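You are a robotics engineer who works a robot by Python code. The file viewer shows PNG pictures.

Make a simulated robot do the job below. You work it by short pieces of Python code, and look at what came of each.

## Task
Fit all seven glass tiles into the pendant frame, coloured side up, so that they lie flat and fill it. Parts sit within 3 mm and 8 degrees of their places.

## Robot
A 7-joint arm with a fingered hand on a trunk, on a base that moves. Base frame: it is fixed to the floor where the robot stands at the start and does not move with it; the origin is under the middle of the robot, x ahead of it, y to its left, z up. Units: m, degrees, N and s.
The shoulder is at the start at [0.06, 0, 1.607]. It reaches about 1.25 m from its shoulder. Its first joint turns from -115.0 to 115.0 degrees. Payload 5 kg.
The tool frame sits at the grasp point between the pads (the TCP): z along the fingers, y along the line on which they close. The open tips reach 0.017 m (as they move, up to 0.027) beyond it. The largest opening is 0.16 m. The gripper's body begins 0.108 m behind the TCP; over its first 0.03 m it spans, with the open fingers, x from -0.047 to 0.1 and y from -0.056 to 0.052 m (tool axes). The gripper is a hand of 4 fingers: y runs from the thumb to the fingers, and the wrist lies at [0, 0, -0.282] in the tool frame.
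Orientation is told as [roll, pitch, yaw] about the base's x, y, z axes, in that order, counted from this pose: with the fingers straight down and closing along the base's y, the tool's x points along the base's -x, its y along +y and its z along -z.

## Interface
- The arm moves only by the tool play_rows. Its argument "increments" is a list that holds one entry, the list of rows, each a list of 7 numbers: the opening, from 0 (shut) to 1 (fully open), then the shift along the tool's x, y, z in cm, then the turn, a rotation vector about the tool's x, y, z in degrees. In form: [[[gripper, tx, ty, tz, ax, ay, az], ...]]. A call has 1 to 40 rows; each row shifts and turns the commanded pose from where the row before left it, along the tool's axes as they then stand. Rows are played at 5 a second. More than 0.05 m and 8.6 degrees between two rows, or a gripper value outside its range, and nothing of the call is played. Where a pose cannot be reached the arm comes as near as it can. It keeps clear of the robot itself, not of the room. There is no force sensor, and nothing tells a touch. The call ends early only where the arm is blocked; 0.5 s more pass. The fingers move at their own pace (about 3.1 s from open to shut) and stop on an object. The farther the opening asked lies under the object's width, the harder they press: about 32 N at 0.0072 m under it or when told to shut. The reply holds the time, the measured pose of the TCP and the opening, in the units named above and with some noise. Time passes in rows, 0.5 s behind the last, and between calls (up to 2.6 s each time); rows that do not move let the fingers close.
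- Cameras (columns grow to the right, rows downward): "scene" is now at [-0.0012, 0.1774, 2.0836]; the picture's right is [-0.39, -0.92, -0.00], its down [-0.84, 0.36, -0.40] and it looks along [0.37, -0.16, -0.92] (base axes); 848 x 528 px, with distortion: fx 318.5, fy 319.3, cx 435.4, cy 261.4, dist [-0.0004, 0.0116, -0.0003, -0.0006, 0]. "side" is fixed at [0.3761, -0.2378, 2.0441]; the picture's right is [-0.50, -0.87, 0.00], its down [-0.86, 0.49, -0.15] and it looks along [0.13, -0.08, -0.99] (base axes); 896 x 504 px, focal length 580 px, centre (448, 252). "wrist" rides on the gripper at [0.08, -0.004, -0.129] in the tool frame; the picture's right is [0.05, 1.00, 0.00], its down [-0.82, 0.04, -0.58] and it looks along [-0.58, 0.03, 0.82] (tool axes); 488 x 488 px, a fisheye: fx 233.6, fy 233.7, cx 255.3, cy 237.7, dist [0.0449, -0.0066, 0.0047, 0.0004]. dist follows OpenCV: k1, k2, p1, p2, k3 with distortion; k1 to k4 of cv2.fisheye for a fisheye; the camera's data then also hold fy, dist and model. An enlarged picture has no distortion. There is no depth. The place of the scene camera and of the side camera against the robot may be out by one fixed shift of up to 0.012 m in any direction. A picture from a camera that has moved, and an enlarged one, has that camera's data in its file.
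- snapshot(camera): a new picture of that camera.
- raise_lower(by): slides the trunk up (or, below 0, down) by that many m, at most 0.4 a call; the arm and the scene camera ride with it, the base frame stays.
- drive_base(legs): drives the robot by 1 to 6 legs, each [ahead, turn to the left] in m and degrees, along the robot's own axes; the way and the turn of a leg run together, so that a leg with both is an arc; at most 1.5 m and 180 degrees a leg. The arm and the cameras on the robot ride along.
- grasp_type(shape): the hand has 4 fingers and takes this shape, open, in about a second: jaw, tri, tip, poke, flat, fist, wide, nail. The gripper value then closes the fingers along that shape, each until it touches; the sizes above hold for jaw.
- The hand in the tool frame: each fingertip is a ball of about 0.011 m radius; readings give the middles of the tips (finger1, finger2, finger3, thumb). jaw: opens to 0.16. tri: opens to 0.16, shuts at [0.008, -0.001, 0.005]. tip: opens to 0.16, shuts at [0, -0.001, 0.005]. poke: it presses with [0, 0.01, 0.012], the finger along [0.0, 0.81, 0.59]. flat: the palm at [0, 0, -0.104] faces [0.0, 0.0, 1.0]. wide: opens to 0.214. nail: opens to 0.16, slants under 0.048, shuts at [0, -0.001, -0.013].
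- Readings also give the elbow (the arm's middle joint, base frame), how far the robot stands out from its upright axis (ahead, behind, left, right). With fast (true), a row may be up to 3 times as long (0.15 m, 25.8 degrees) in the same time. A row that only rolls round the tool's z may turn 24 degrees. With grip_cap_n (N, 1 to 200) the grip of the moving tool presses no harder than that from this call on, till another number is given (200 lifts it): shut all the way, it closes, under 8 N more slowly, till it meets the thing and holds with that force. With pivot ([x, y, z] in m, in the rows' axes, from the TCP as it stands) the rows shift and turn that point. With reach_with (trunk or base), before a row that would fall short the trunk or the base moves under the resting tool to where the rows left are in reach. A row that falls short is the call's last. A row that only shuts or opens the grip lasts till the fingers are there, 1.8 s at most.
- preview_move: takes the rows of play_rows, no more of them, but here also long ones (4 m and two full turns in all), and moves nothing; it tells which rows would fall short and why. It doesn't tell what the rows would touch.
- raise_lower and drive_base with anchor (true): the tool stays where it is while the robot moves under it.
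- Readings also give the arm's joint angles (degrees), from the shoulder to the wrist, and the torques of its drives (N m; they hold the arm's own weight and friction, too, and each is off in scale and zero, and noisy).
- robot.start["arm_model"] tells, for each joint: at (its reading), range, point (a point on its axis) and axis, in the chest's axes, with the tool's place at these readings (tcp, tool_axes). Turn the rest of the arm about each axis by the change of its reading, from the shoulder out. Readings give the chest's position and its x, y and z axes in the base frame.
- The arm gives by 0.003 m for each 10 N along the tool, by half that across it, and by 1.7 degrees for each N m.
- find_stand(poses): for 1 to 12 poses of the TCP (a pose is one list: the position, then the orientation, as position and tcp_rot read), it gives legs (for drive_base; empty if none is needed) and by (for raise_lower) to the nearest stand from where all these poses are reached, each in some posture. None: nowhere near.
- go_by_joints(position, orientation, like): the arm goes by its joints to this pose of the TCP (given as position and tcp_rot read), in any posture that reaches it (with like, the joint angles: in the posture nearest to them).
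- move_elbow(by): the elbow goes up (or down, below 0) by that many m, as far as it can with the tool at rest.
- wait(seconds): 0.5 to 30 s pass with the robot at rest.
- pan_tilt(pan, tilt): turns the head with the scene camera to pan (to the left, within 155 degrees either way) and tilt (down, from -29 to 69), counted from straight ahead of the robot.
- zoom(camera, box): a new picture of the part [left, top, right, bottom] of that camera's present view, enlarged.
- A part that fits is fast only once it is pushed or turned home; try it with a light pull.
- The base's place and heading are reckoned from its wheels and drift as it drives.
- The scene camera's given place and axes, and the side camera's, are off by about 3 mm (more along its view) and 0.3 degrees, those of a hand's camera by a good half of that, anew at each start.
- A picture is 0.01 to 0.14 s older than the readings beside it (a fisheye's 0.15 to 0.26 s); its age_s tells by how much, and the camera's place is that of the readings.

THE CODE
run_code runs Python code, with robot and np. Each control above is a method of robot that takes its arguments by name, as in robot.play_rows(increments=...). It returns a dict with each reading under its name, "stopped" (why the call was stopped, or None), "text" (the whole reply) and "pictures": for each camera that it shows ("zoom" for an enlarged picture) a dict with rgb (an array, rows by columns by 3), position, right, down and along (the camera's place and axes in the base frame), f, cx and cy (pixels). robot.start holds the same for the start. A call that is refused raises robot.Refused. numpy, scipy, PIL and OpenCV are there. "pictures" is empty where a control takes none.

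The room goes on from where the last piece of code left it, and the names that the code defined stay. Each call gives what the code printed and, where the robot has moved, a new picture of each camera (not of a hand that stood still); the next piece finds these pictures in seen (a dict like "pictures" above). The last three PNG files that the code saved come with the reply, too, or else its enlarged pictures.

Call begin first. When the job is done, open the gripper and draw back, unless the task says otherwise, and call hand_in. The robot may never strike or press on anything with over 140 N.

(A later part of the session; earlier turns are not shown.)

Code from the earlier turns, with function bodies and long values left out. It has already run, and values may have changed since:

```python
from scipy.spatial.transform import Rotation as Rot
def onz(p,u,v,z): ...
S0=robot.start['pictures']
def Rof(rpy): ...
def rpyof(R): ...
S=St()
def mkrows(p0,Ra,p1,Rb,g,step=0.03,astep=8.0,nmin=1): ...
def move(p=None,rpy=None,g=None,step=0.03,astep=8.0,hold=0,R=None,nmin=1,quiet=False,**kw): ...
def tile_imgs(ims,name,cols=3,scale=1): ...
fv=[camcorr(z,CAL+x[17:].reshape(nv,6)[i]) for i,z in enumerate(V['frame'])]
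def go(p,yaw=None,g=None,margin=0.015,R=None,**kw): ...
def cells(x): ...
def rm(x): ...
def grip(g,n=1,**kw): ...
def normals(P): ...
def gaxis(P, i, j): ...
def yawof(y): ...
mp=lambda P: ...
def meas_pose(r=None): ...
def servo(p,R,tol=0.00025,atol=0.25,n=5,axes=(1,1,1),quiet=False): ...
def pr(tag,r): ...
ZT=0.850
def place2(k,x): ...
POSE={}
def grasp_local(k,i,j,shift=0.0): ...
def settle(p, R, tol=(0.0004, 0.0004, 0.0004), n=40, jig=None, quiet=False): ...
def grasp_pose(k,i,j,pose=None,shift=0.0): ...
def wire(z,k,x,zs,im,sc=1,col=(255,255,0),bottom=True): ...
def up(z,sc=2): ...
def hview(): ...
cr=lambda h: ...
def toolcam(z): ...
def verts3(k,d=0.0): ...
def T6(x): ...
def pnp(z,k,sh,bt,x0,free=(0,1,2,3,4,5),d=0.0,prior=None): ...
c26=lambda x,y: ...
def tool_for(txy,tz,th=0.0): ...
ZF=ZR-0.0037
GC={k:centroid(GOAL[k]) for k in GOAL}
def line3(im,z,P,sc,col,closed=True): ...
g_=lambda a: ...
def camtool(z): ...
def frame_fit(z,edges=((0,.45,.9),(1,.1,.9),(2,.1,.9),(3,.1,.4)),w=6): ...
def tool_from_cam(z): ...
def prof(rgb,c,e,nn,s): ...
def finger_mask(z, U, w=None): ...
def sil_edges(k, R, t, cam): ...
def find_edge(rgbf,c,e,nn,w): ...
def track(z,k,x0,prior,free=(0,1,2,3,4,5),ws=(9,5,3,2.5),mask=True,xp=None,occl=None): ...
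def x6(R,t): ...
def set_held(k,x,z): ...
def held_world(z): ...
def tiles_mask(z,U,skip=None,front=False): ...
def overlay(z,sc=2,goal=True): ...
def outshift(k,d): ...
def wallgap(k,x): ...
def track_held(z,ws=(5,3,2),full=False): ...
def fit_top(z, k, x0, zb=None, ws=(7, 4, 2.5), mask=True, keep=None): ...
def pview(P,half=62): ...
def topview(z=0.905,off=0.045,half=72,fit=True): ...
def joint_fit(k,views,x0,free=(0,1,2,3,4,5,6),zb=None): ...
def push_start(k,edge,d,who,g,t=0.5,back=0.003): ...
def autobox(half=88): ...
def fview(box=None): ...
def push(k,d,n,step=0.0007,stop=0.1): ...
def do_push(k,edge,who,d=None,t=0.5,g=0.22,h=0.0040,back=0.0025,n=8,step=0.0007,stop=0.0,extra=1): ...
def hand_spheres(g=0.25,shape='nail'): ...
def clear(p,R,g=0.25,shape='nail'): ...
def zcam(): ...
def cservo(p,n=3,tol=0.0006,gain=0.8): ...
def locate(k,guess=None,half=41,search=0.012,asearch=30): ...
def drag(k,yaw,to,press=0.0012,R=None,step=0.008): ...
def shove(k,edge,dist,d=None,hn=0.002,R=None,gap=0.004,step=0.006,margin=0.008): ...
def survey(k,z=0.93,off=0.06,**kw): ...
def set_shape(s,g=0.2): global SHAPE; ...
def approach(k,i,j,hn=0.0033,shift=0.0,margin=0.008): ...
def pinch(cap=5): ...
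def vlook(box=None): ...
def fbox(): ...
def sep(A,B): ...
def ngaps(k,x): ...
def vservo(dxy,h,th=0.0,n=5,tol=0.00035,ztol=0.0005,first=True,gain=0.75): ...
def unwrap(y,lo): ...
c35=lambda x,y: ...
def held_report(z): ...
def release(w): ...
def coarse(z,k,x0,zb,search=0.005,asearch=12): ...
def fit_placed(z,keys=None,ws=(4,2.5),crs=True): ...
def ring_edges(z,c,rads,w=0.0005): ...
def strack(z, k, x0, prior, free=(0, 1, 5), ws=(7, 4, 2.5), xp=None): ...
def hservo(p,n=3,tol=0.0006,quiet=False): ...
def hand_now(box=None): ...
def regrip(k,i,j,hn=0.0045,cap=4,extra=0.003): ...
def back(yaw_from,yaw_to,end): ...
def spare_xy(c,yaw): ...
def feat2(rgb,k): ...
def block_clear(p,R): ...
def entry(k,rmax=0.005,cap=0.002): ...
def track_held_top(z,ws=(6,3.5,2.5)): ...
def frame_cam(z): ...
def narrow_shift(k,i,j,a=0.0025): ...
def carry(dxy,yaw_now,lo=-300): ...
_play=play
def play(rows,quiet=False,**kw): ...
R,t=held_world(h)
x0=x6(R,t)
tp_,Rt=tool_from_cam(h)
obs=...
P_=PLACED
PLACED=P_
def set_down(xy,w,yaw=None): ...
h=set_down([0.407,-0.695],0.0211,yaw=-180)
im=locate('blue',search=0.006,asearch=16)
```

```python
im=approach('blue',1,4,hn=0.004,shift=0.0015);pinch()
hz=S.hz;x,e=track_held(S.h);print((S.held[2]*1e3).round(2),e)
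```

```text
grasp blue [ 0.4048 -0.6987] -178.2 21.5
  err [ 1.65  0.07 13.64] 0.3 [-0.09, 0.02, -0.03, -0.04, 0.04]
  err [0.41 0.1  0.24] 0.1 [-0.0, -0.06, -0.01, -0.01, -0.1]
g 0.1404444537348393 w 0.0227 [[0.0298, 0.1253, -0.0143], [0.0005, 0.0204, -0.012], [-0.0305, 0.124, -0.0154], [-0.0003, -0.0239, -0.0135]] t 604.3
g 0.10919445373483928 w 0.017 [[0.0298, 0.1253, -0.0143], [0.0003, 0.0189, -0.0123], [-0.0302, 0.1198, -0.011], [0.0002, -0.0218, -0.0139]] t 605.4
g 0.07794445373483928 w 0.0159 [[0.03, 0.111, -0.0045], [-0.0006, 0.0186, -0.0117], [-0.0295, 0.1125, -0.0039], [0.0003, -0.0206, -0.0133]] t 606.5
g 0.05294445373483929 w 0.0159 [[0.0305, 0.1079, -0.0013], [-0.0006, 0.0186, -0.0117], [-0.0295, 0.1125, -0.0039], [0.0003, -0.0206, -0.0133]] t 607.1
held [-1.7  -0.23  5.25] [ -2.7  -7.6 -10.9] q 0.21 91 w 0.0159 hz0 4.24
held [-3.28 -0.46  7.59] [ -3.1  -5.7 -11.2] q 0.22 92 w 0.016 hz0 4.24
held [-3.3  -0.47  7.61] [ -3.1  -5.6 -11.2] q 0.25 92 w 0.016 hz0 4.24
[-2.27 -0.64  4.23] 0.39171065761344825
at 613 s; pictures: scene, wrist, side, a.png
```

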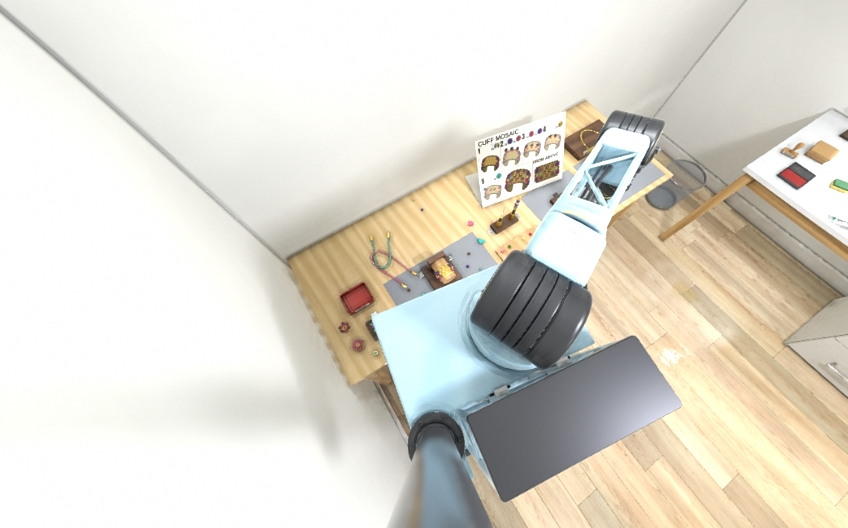

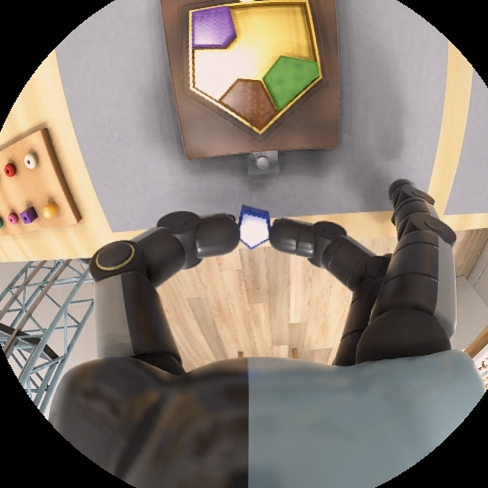

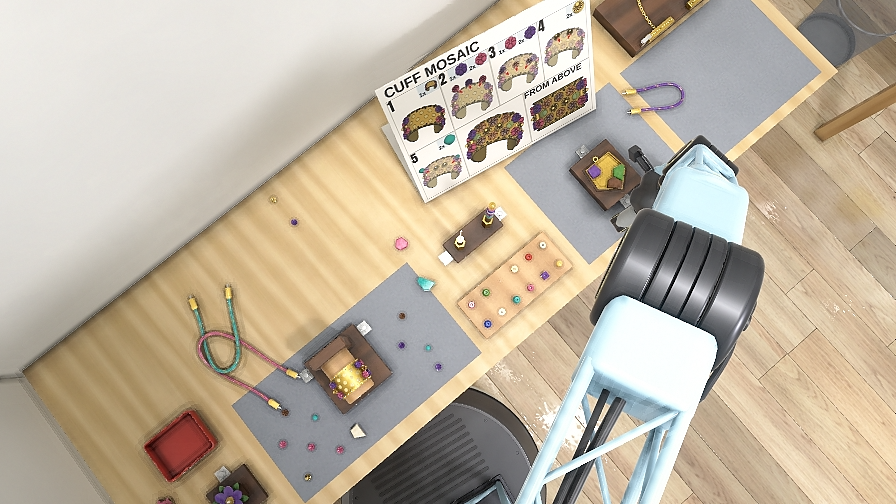

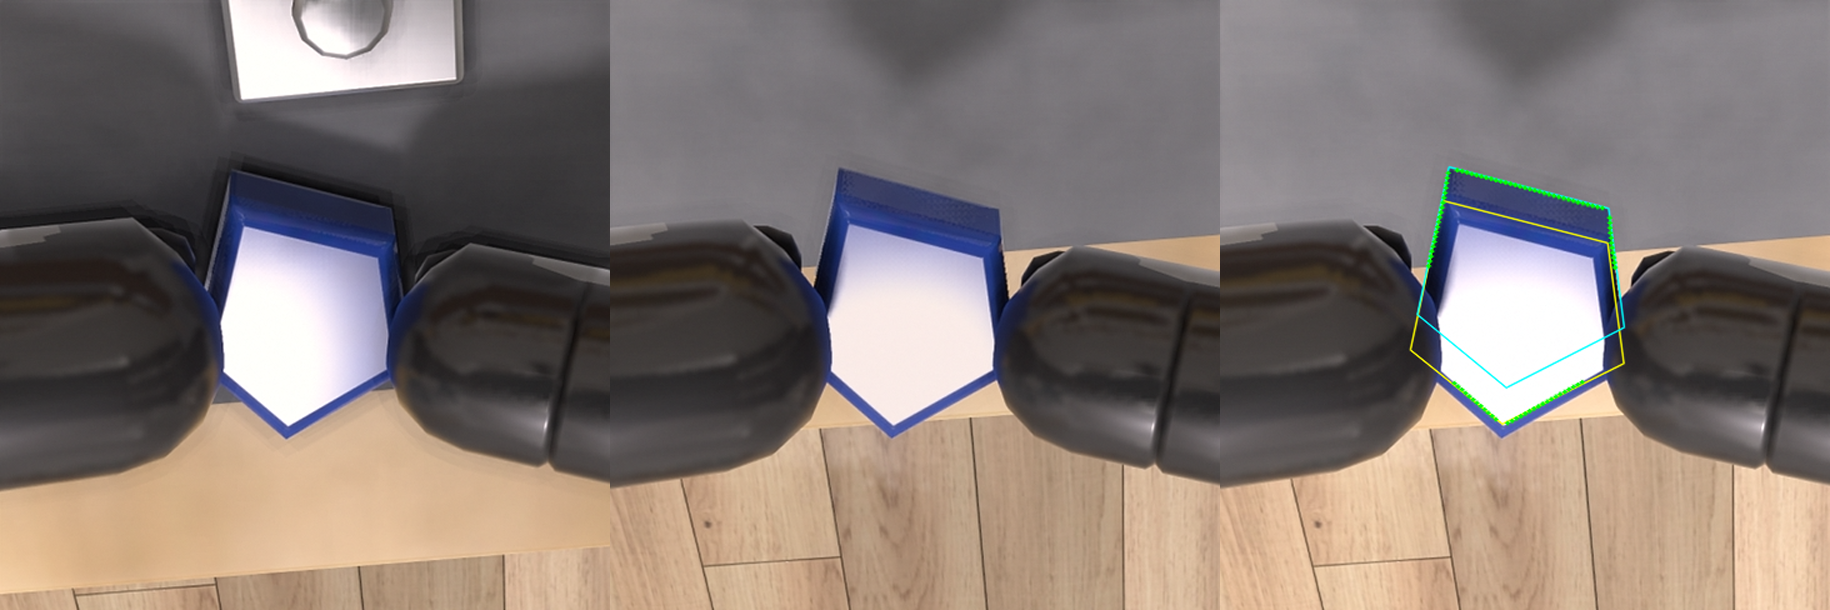

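```python
import inspect
go([S.p[0],S.p[1],0.915],step=0.008,quiet=True,margin=0.008)
p,R=tool_for(GC['blue'],ZF+0.03);print(p,rpyof(R),block_clear(p-[0,0,0.03],R))
go(np.r_[p[:2],0.915],R=R,step=0.012,astep=3,quiet=True,margin=0.008)
go(p,R=R,step=0.006,hold=2,quiet=True,margin=0.008)
h=hview();x,e=track_held_top(h,ws=(12,7,4,2.5));print(S.held[2]*1e3,e,h['w'])
im1=overlay(h,2)
x=vlook();tile_imgs([im1,overlay(S.z,2)],'a.png',2)
```

```text
[ 0.4995 -0.6684  0.9077] [   0.        0.     -166.3628] 0.0153
[-2.2177 -0.2979  4.2414] (0.6, 95) 0.0155
tile d [-1.1  -0.67] h 30.1 th 0.2 gaps [1.44, 0.26] {'purple': 1.83, 'brown': -0.58} | hand [-2.3 -0.2  4.2] w 0.0155 (0.51, 73) [ 2  0 37 15 48 48] 0.05
at 619 s; pictures: scene, wrist, side, a.png
```

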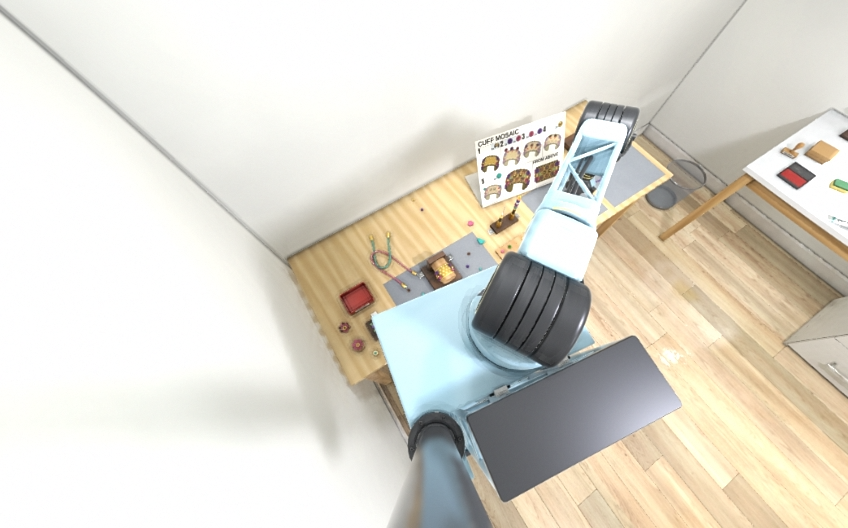

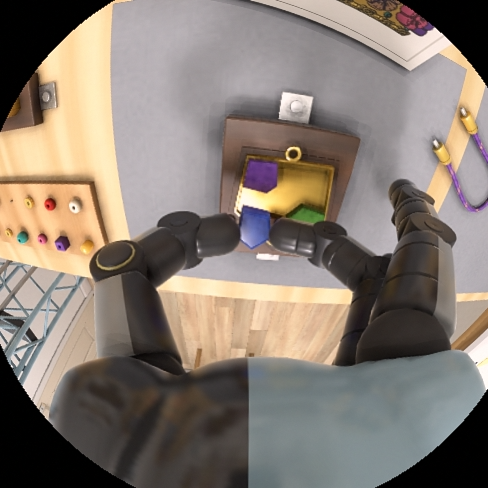

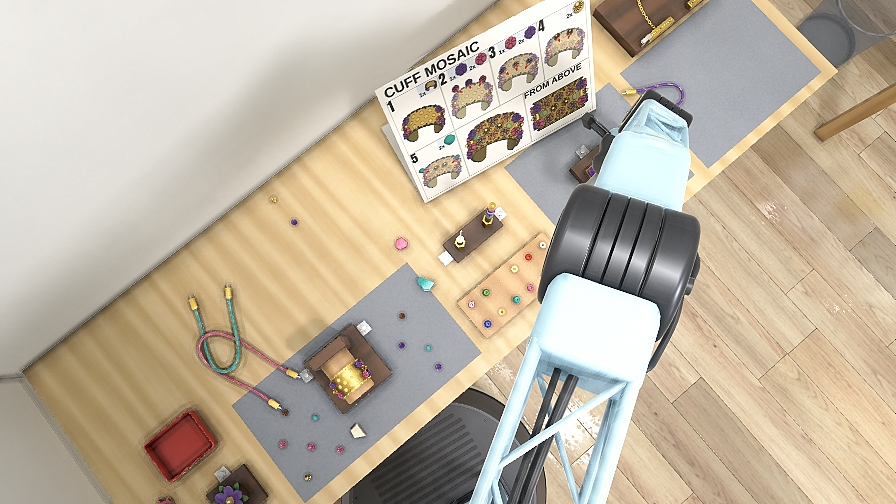

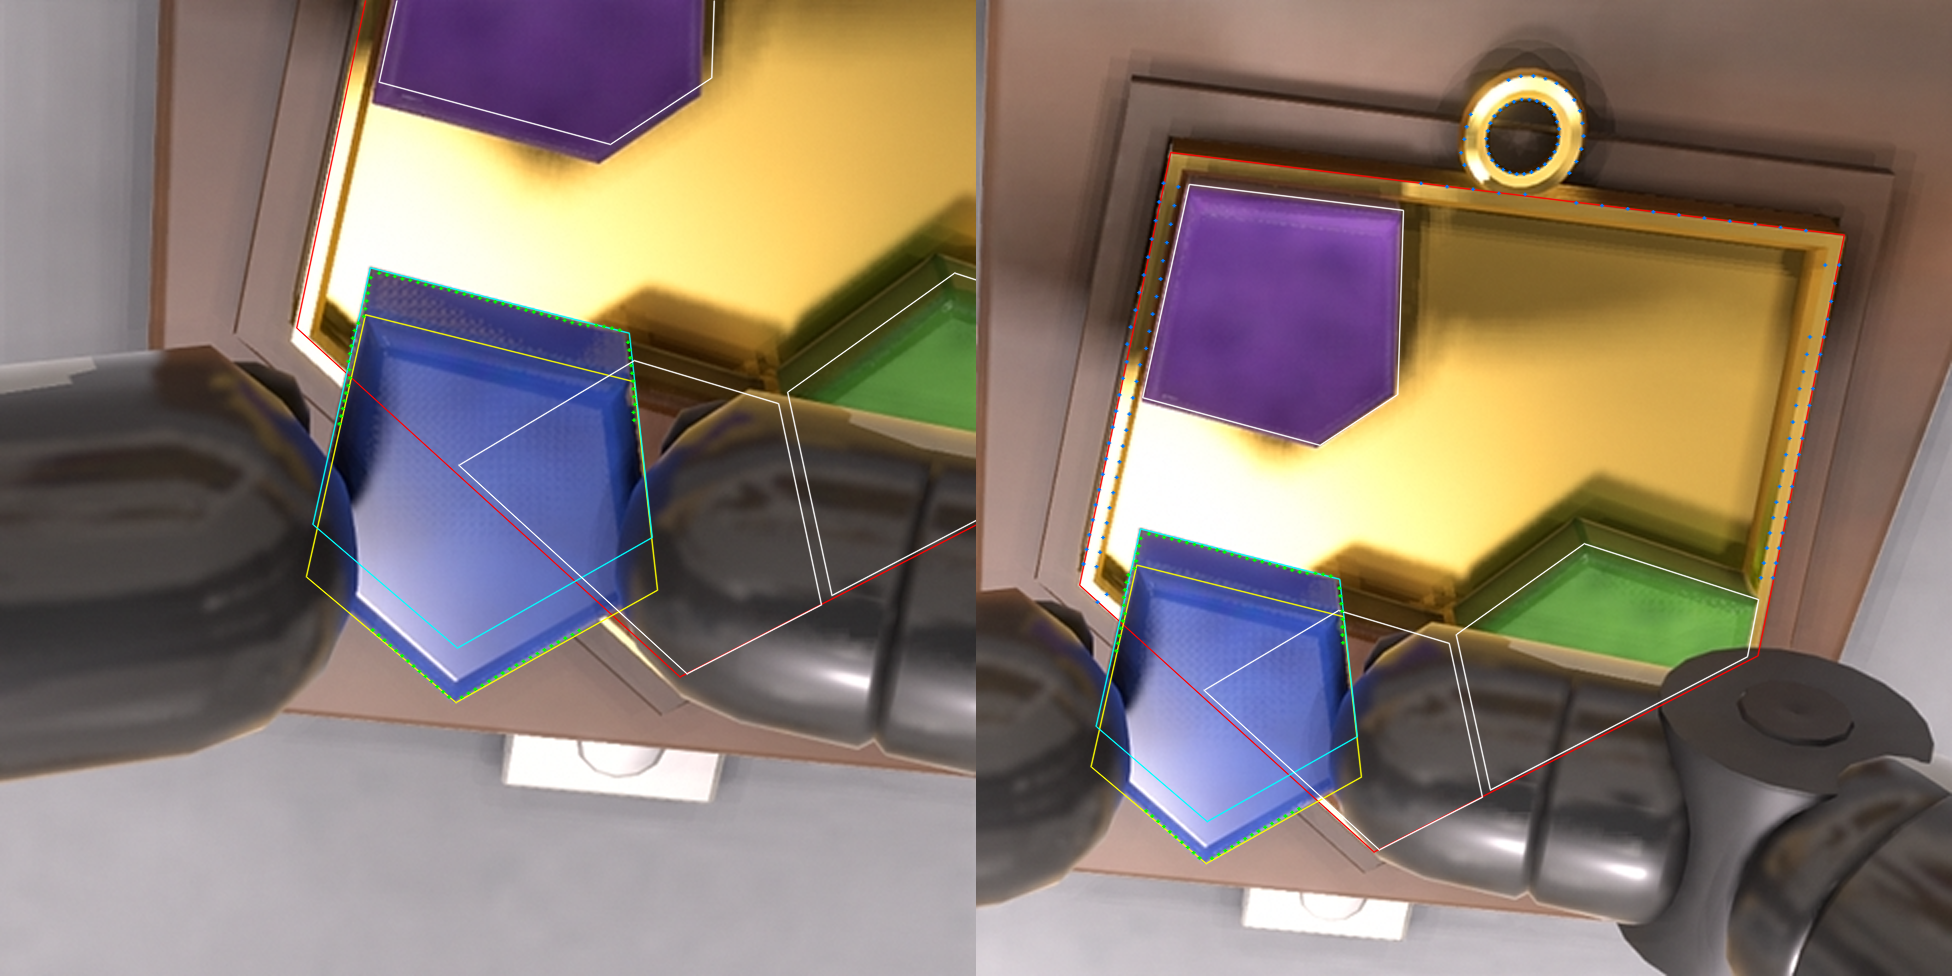

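```python
x=vservo(np.array([0,0.]),0.018,n=1,first=False)
x=vservo(np.array([0,0.]),0.0105,n=4,first=False)
tile_imgs([overlay(S.z,2),up(S.z,2)],'a.png',2)
```

```text
tile d [-0.01 -0.04] h 19.88 th -0.3 gaps [0.88, 0.84] {'purple': 0.69, 'brown': 0.61} | hand [-2.1 -0.3  4.2] w 0.0155 (0.65, 71) [ 0  0 35 15 45 49] 0.05
tile d [-0.03  0.91] h 11.58 th 1.0 gaps [-0.26, 0.31] {'purple': 0.65, 'brown': 1.17} | hand [-1.7 -0.7  4.2] w 0.0155 (0.58, 67) [ 0  0 21 20 37 50] 0.03
tile d [ 0.39 -0.17] h 10.5 th -1.1 gaps [0.92, 1.09] {'purple': 0.13, 'brown': 0.68} | hand [-1.8 -0.3  4.2] w 0.0155 (0.23, 68) [ 0  0 18 23 32 47] 0.02
tile d [ 0.24 -0.5 ] h 10.62 th -0.2 gaps [1.37, 1.3] {'purple': 0.47, 'brown': 0.41} | hand [-1.9 -0.3  4.2] w 0.0155 (0.29, 68) [ 0  0 18 20 32 50] 0.03
tile d [ 0.17 -0.46] h 10.39 th -0.2 gaps [1.33, 1.23] {'purple': 0.54, 'brown': 0.4} | hand [-1.9 -0.3  4.2] w 0.0155 (0.33, 68) [ 0  0 19 20 33 51] 0.04
at 625 s; pictures: scene, wrist, side, a.png
```

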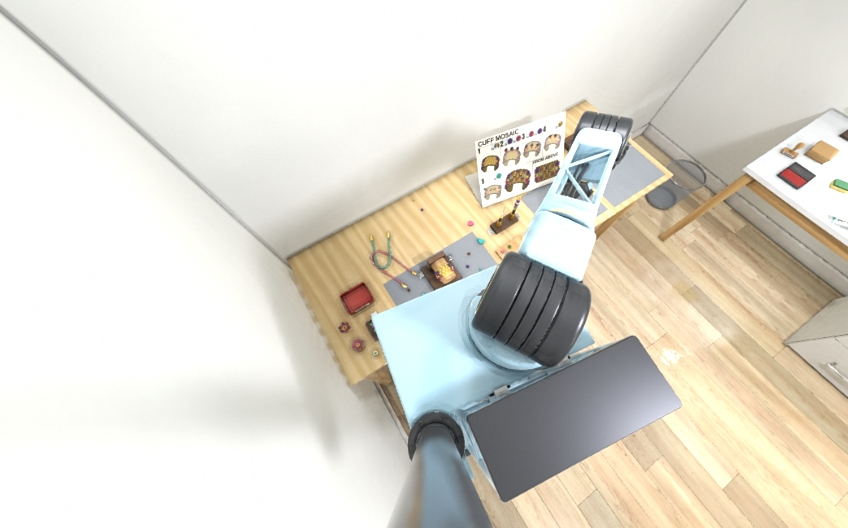

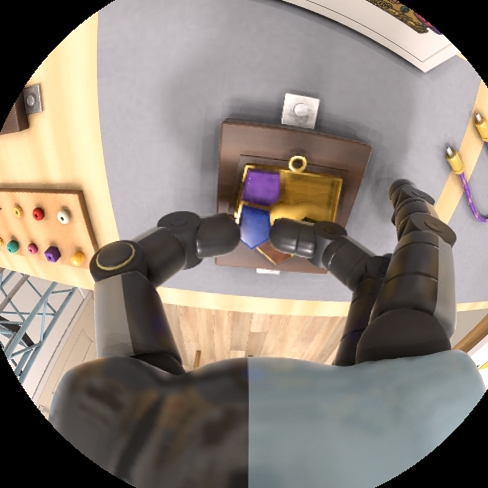

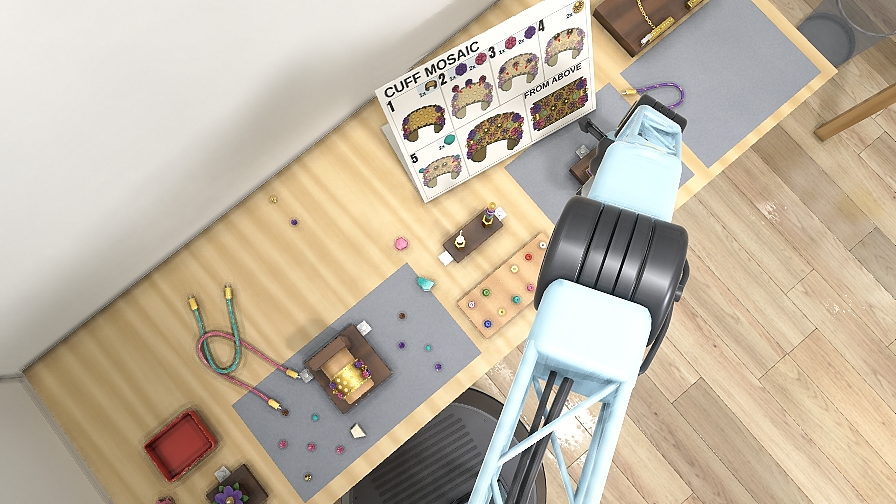

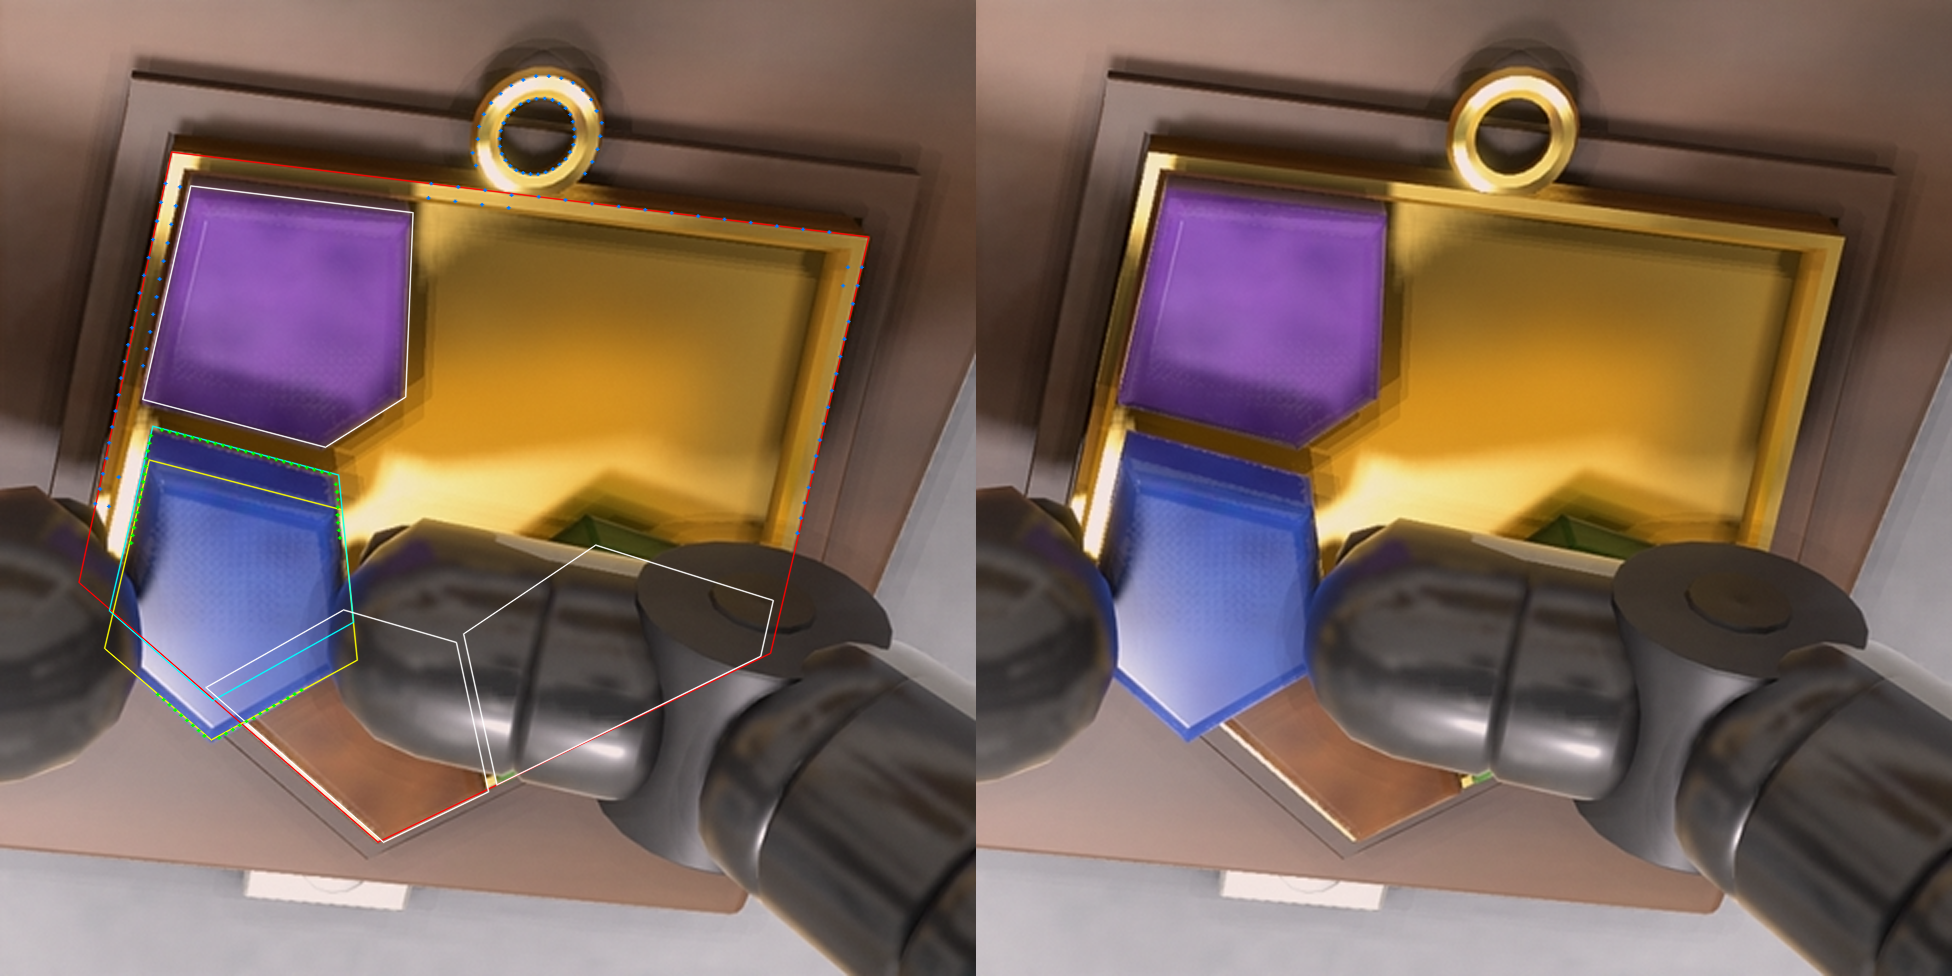

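```python
x=vservo(np.array([0,0.]),0.0080,n=2,first=False,ztol=0.0007)
ims=[up(S.z,1.5)]
x=vservo(np.array([0,0.]),0.0055,n=1,first=False);ims.append(overlay(S.z,1.5))
tile_imgs(ims,'a.png',2)
```

```text
tile d [0.51 0.38] h 8.6 th 0.1 gaps [0.51, 1.12] {'purple': 0.22, 'brown': 1.27} | hand [-1.9 -0.3  4.2] w 0.0155 (0.29, 68) [ 0  0 17 21 31 49] 0.03
tile d [0.48 0.29] h 8.5 th 0.1 gaps [0.6, 1.14] {'purple': 0.25, 'brown': 1.17} | hand [-2.  -0.3  4.2] w 0.0155 (0.24, 69) [ 0  0 17 21 30 49] 0.02
tile d [-0.37 -0.64] h 6.78 th 0.3 gaps [1.44, 0.87] {'purple': 1.09, 'brown': -0.12} | hand [-1.9 -0.4  4.2] w 0.0155 (0.2, 68) [ 0  0 17 24 31 49] 0.03
at 629 s; pictures: scene, wrist, side, a.png
```

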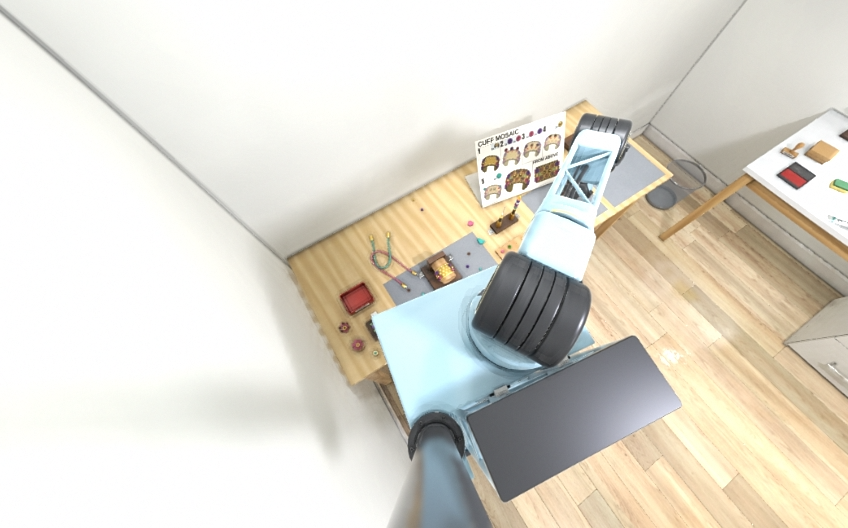

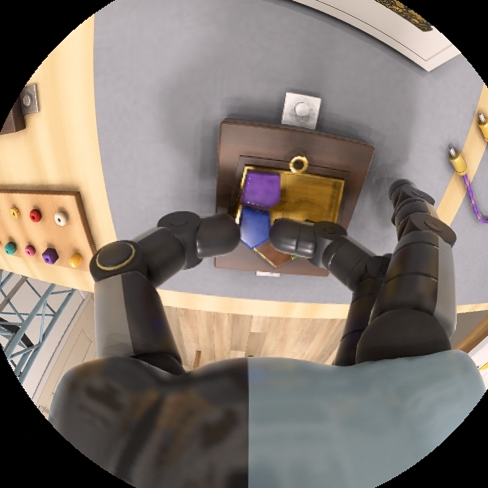

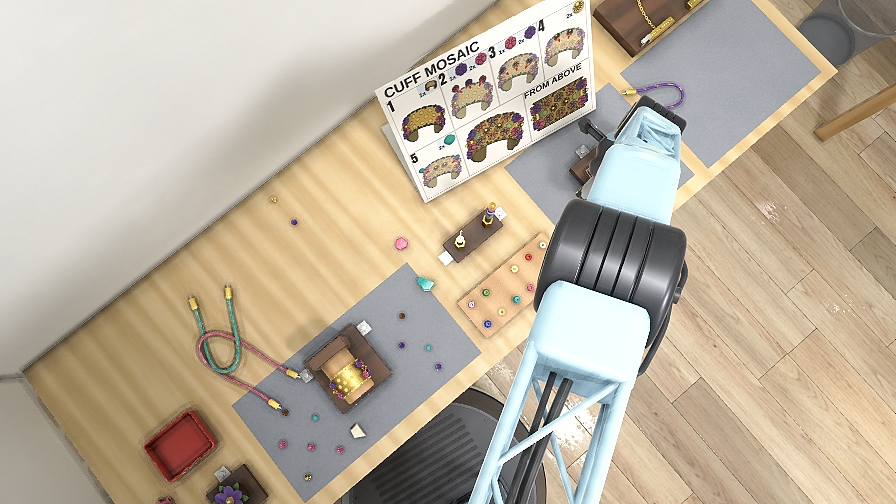

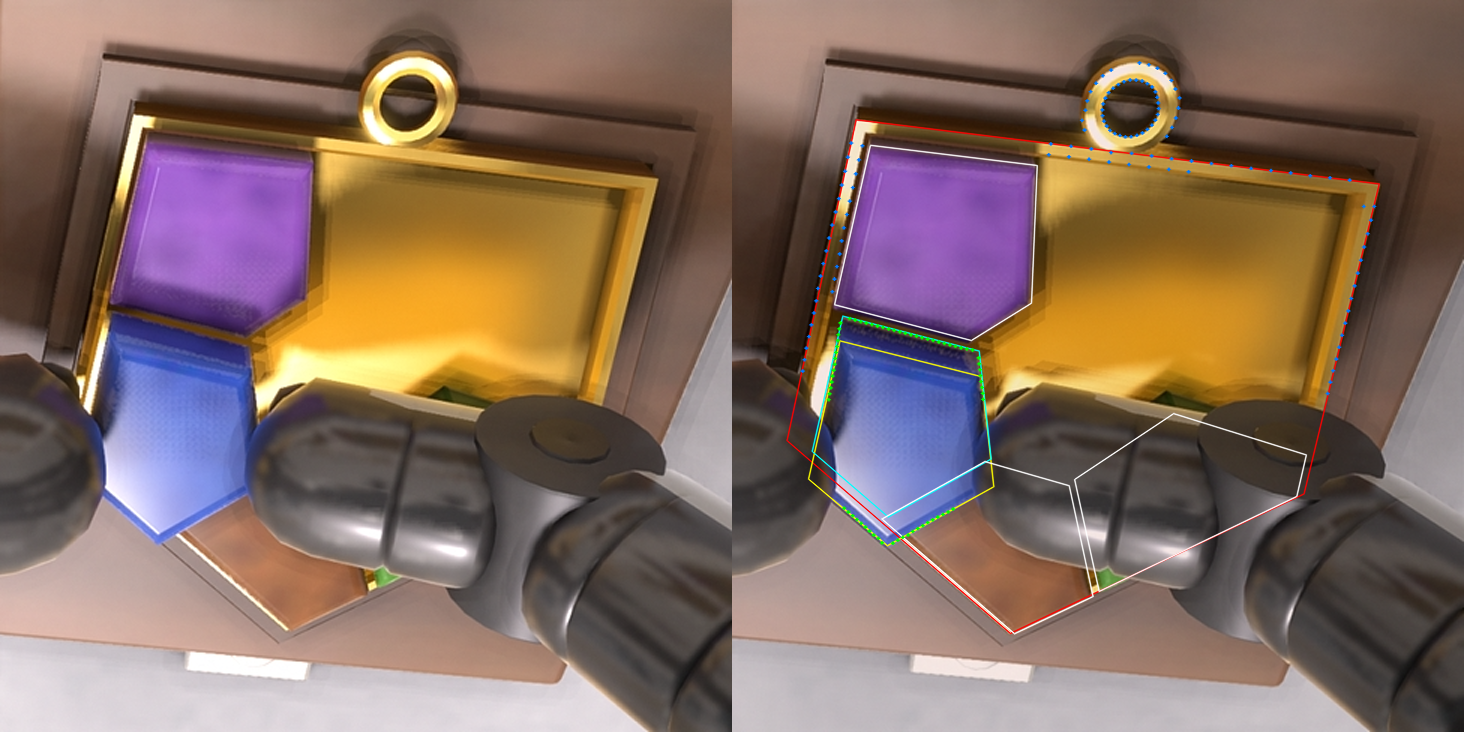

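```python
move(S.p+[0.00025,0.0004,-0.0006],hold=1,quiet=True);x=vlook();ims=[up(S.z,1.5)]
if min(ngaps('blue',x).values())>0.0:
    move(S.p+[0,0,-0.0015],hold=1,quiet=True);x=vlook();ims.append(overlay(S.z,1.5))
tile_imgs(ims,'a.png',2)
```

```text
tile d [-0.3  -0.12] h 6.08 th 0.6 gaps [0.84, 0.64] {'purple': 0.98, 'brown': 0.27} | hand [-2.3 -0.3  4.2] w 0.0155 (0.56, 67) [ 0  0 17 23 30 48] 0.03
tile d [ 0.3  -0.11] h 4.76 th -0.1 gaps [0.99, 1.17] {'purple': 0.41, 'brown': 0.76} | hand [-1.7 -0.4  4.2] w 0.0155 (0.6, 65) [ 0  0 16 23 30 49] 0.03
at 631 s; pictures: scene, wrist, side, a.png
```

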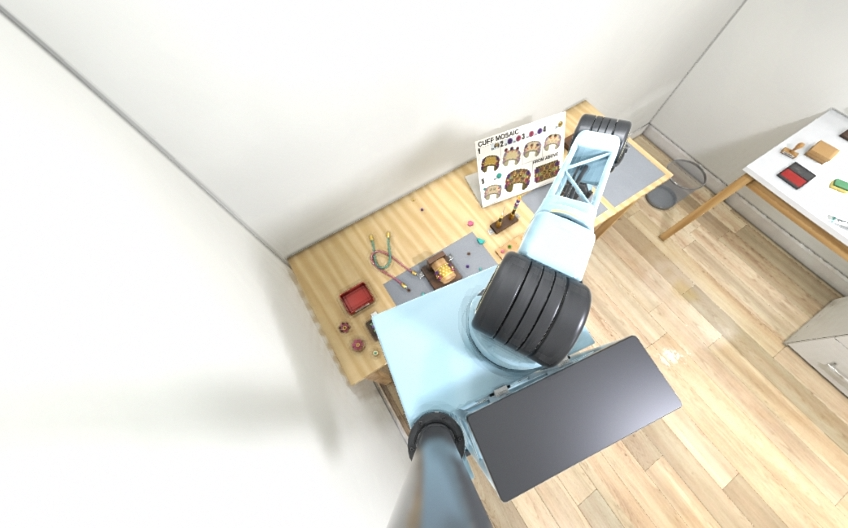

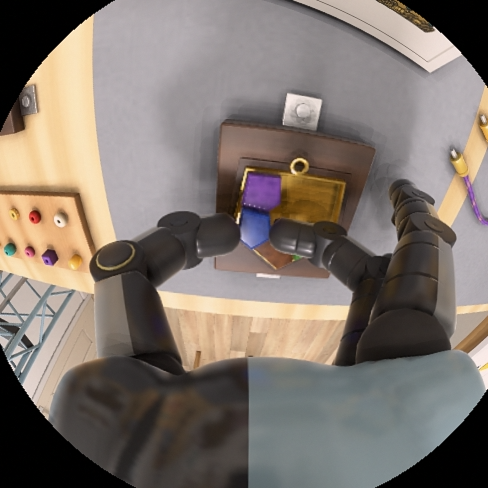

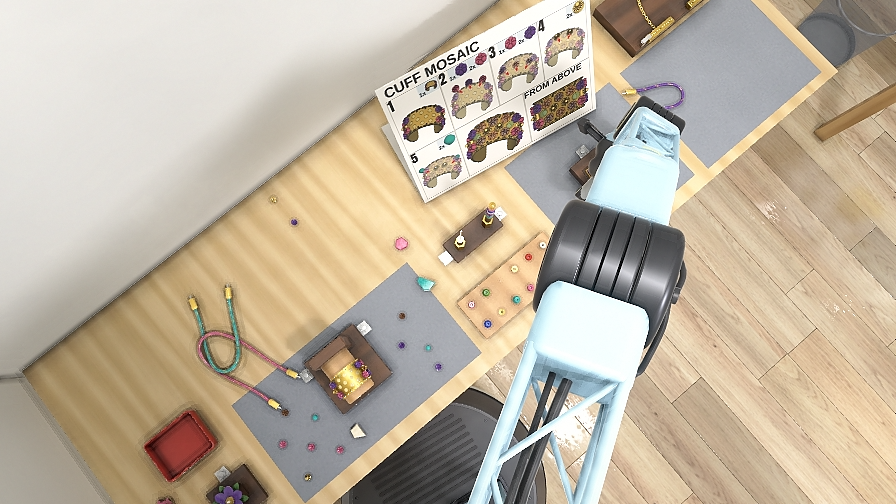

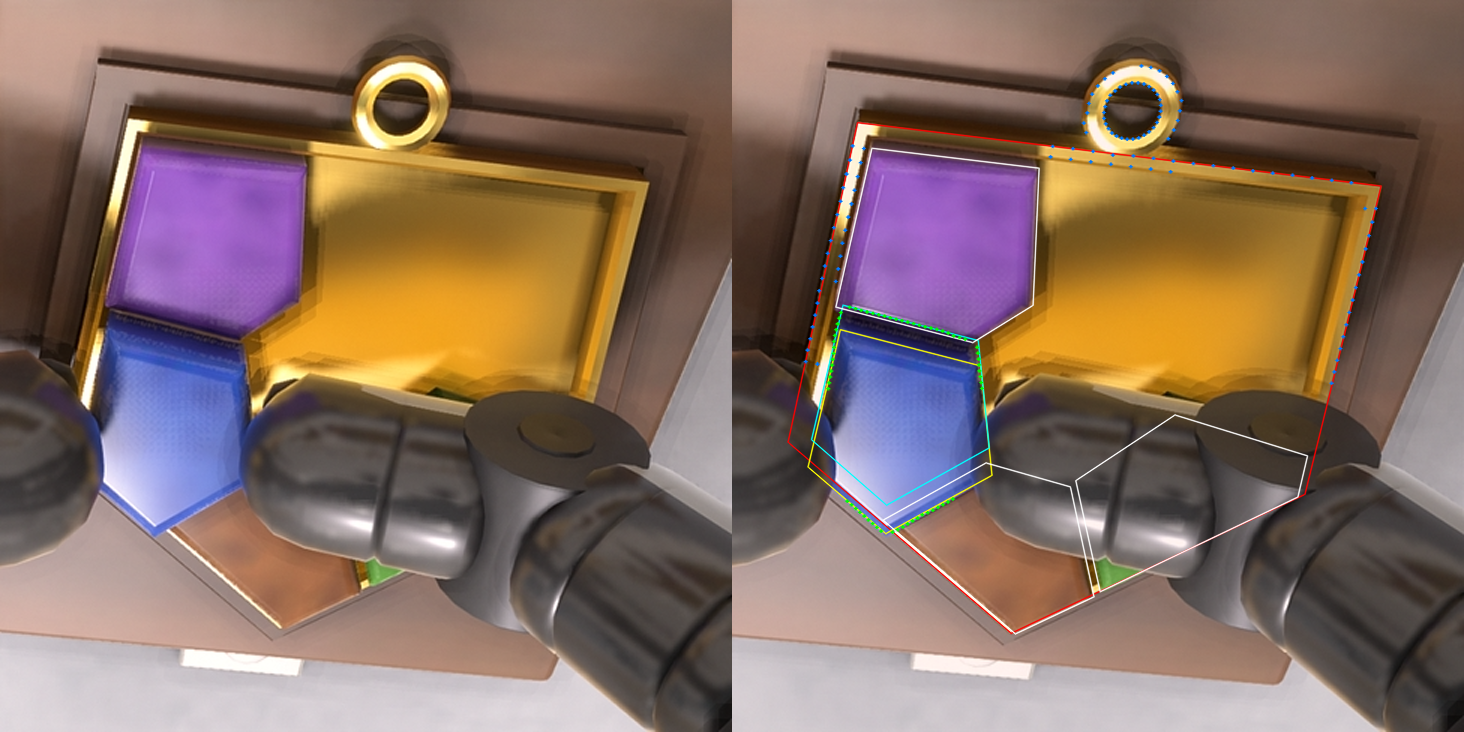

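```python
def vlook2(off=None):
    z=frame_cam(fview(fbox()));k=S.held[0]
    R,t=held_world(z);xh=x6(R,t)
    x0=xh.copy();x0[3:5]=0
    x,obs,e=fit_top(z,k,x0,zb=x0[2],ws=(4,2.5));z['obs']=obs;S.z=z
    print('by hand d',((xh[:2]-GC[k])*1e3).round(2),'h',round((xh[2]-ZF)*1e3,2),'| by top d',((x[:2]-GC[k])*1e3).round(2),'th',round(np.degrees(x[5]),1),'gaps',wallgap(k,x),ngaps(k,x),e,'w',z['w'],z['fq'][1])
    return x
S.held=(S.held[0],S.held[1],np.array([-0.0019,-0.0003,0.00424]))
ims=[]
move(S.p+[0,0,-0.002],hold=1,quiet=True);x=vlook2();ims.append(overlay(S.z,1.5))
move(S.p+[0,0,-0.0015],hold=1,quiet=True);x=vlook2();ims.append(overlay(S.z,1.5))
tile_imgs(ims,'a.png',2)
```

```text
by hand d [0.16 0.43] h 1.85 | by top d [0.59 0.56] th 0.8 gaps [0.15, 1.03] {'purple': 0.05, 'brown': 1.31} [0.05, 0.18, 0.47, 0.1, 0.02] w 0.0155 0.02
by hand d [-0.54  0.42] h 0.78 | by top d [-0.19  0.59] th 0.5 gaps [0.15, 0.37] {'purple': 0.86, 'brown': 0.91} [0.06, 0.3, 0.49, 0.08, 0.02] w 0.0155 0.03
at 633 s; pictures: scene, wrist, side, a.png
```

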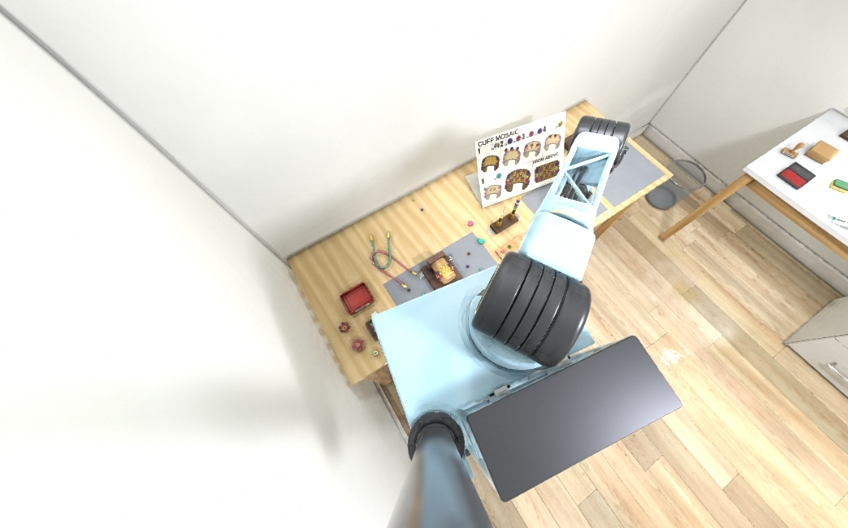

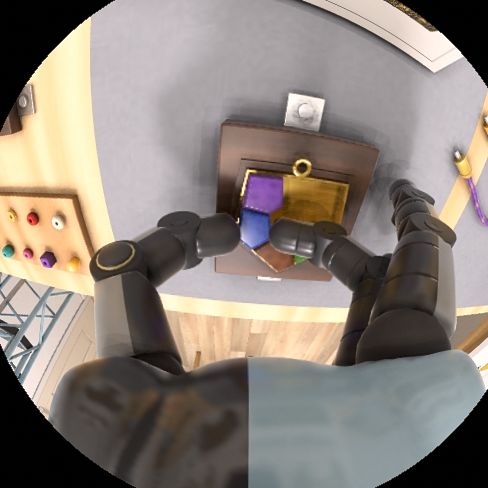

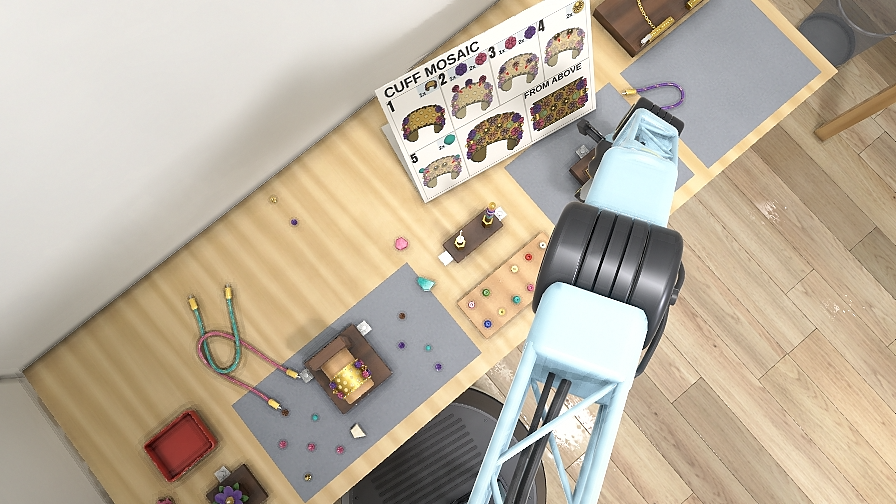

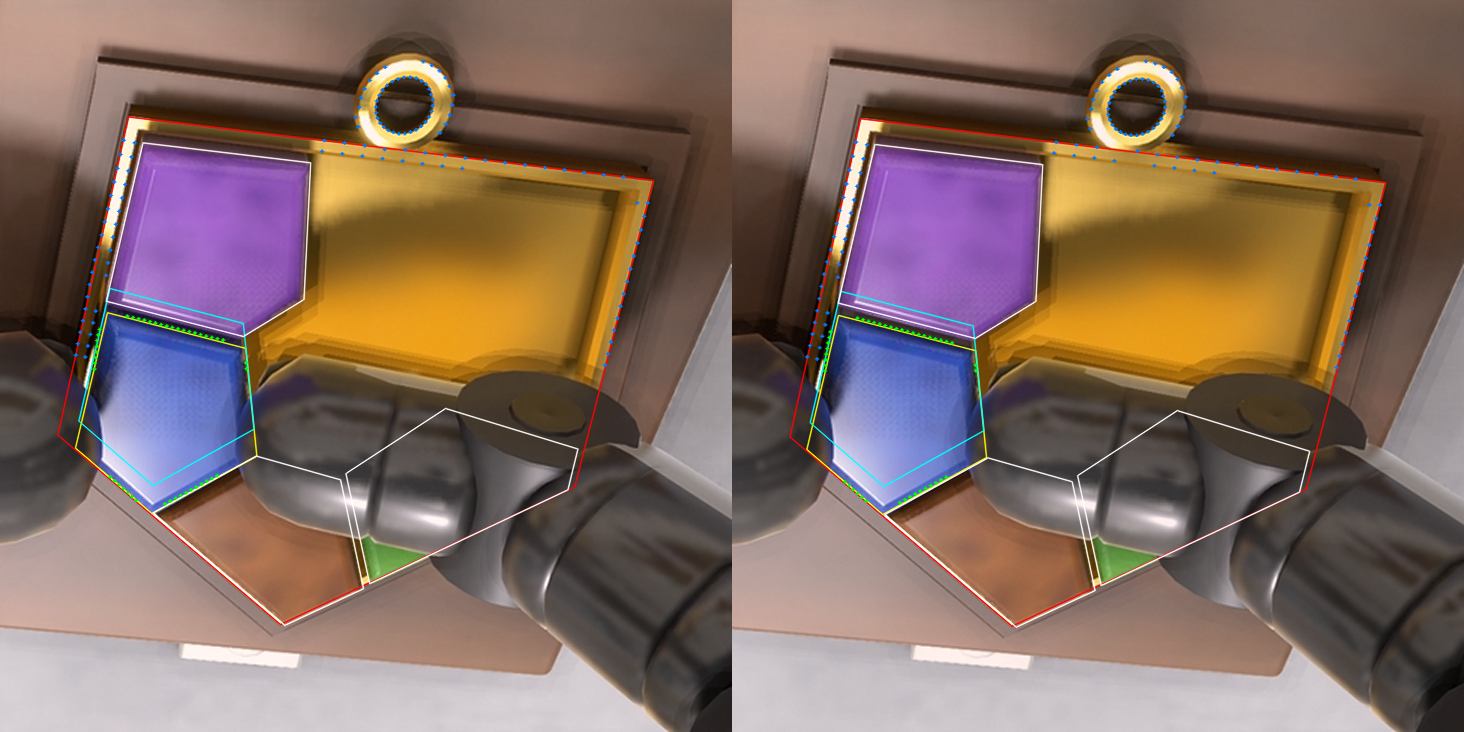

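```python
print(outshift('blue',0.001))
move(S.p+[-0.0002,0.0003,-0.0004],hold=1,quiet=True);x=vlook2()
release(0.0215)
z=topview(0.905,0.03);tile_imgs([overlay(z,2),up(z,2)],'a.png',2)
```

```text
[-0.0006  0.001 ]
by hand d [-0.42  0.28] h 0.69 | by top d [-0.08  0.44] th 0.6 gaps [0.3, 0.54] {'purple': 0.75, 'brown': 0.85} [0.05, 0.3, 0.41, 0.08, 0.01] w 0.0155 0.02
g 0.15312499999999998 w 0.0242 [[0.0301, 0.1248, -0.015], [-0.0001, 0.0231, -0.0115], [-0.0302, 0.1237, -0.0156], [-0.0001, -0.0253, -0.014]] t 635.9
(array([ 0,  0, 34, 31, 44, 51]), 0.02, array([ 0.34, -0.33, -0.75]), 3.78)
purple d [0.83 0.96] th 0.5 gaps [-0.19, -0.13] {'blue': 0.88} [0.05, 0.3, 0.09, 0.08, 0.18]
green d [ 0.32 -0.67] th 0.0 gaps [0.56, 0.15] {'brown': 0.91} [0.03, 0.12, -0.06, 0.11, 0.02]
brown d [-1.11 -0.03] th -0.1 gaps [-0.09, 0.14] {'green': 1.0, 'blue': 0.4} [0.08, -0.0, 0.26, 0.03, 0.03]
blue d [-0.45  0.35] th 0.6 gaps [0.38, 0.27] {'purple': 1.02, 'brown': 0.3} [0.07, 0.29, 0.11, 0.11, 0.08]
at 639 s; pictures: scene, wrist, side, a.png
```

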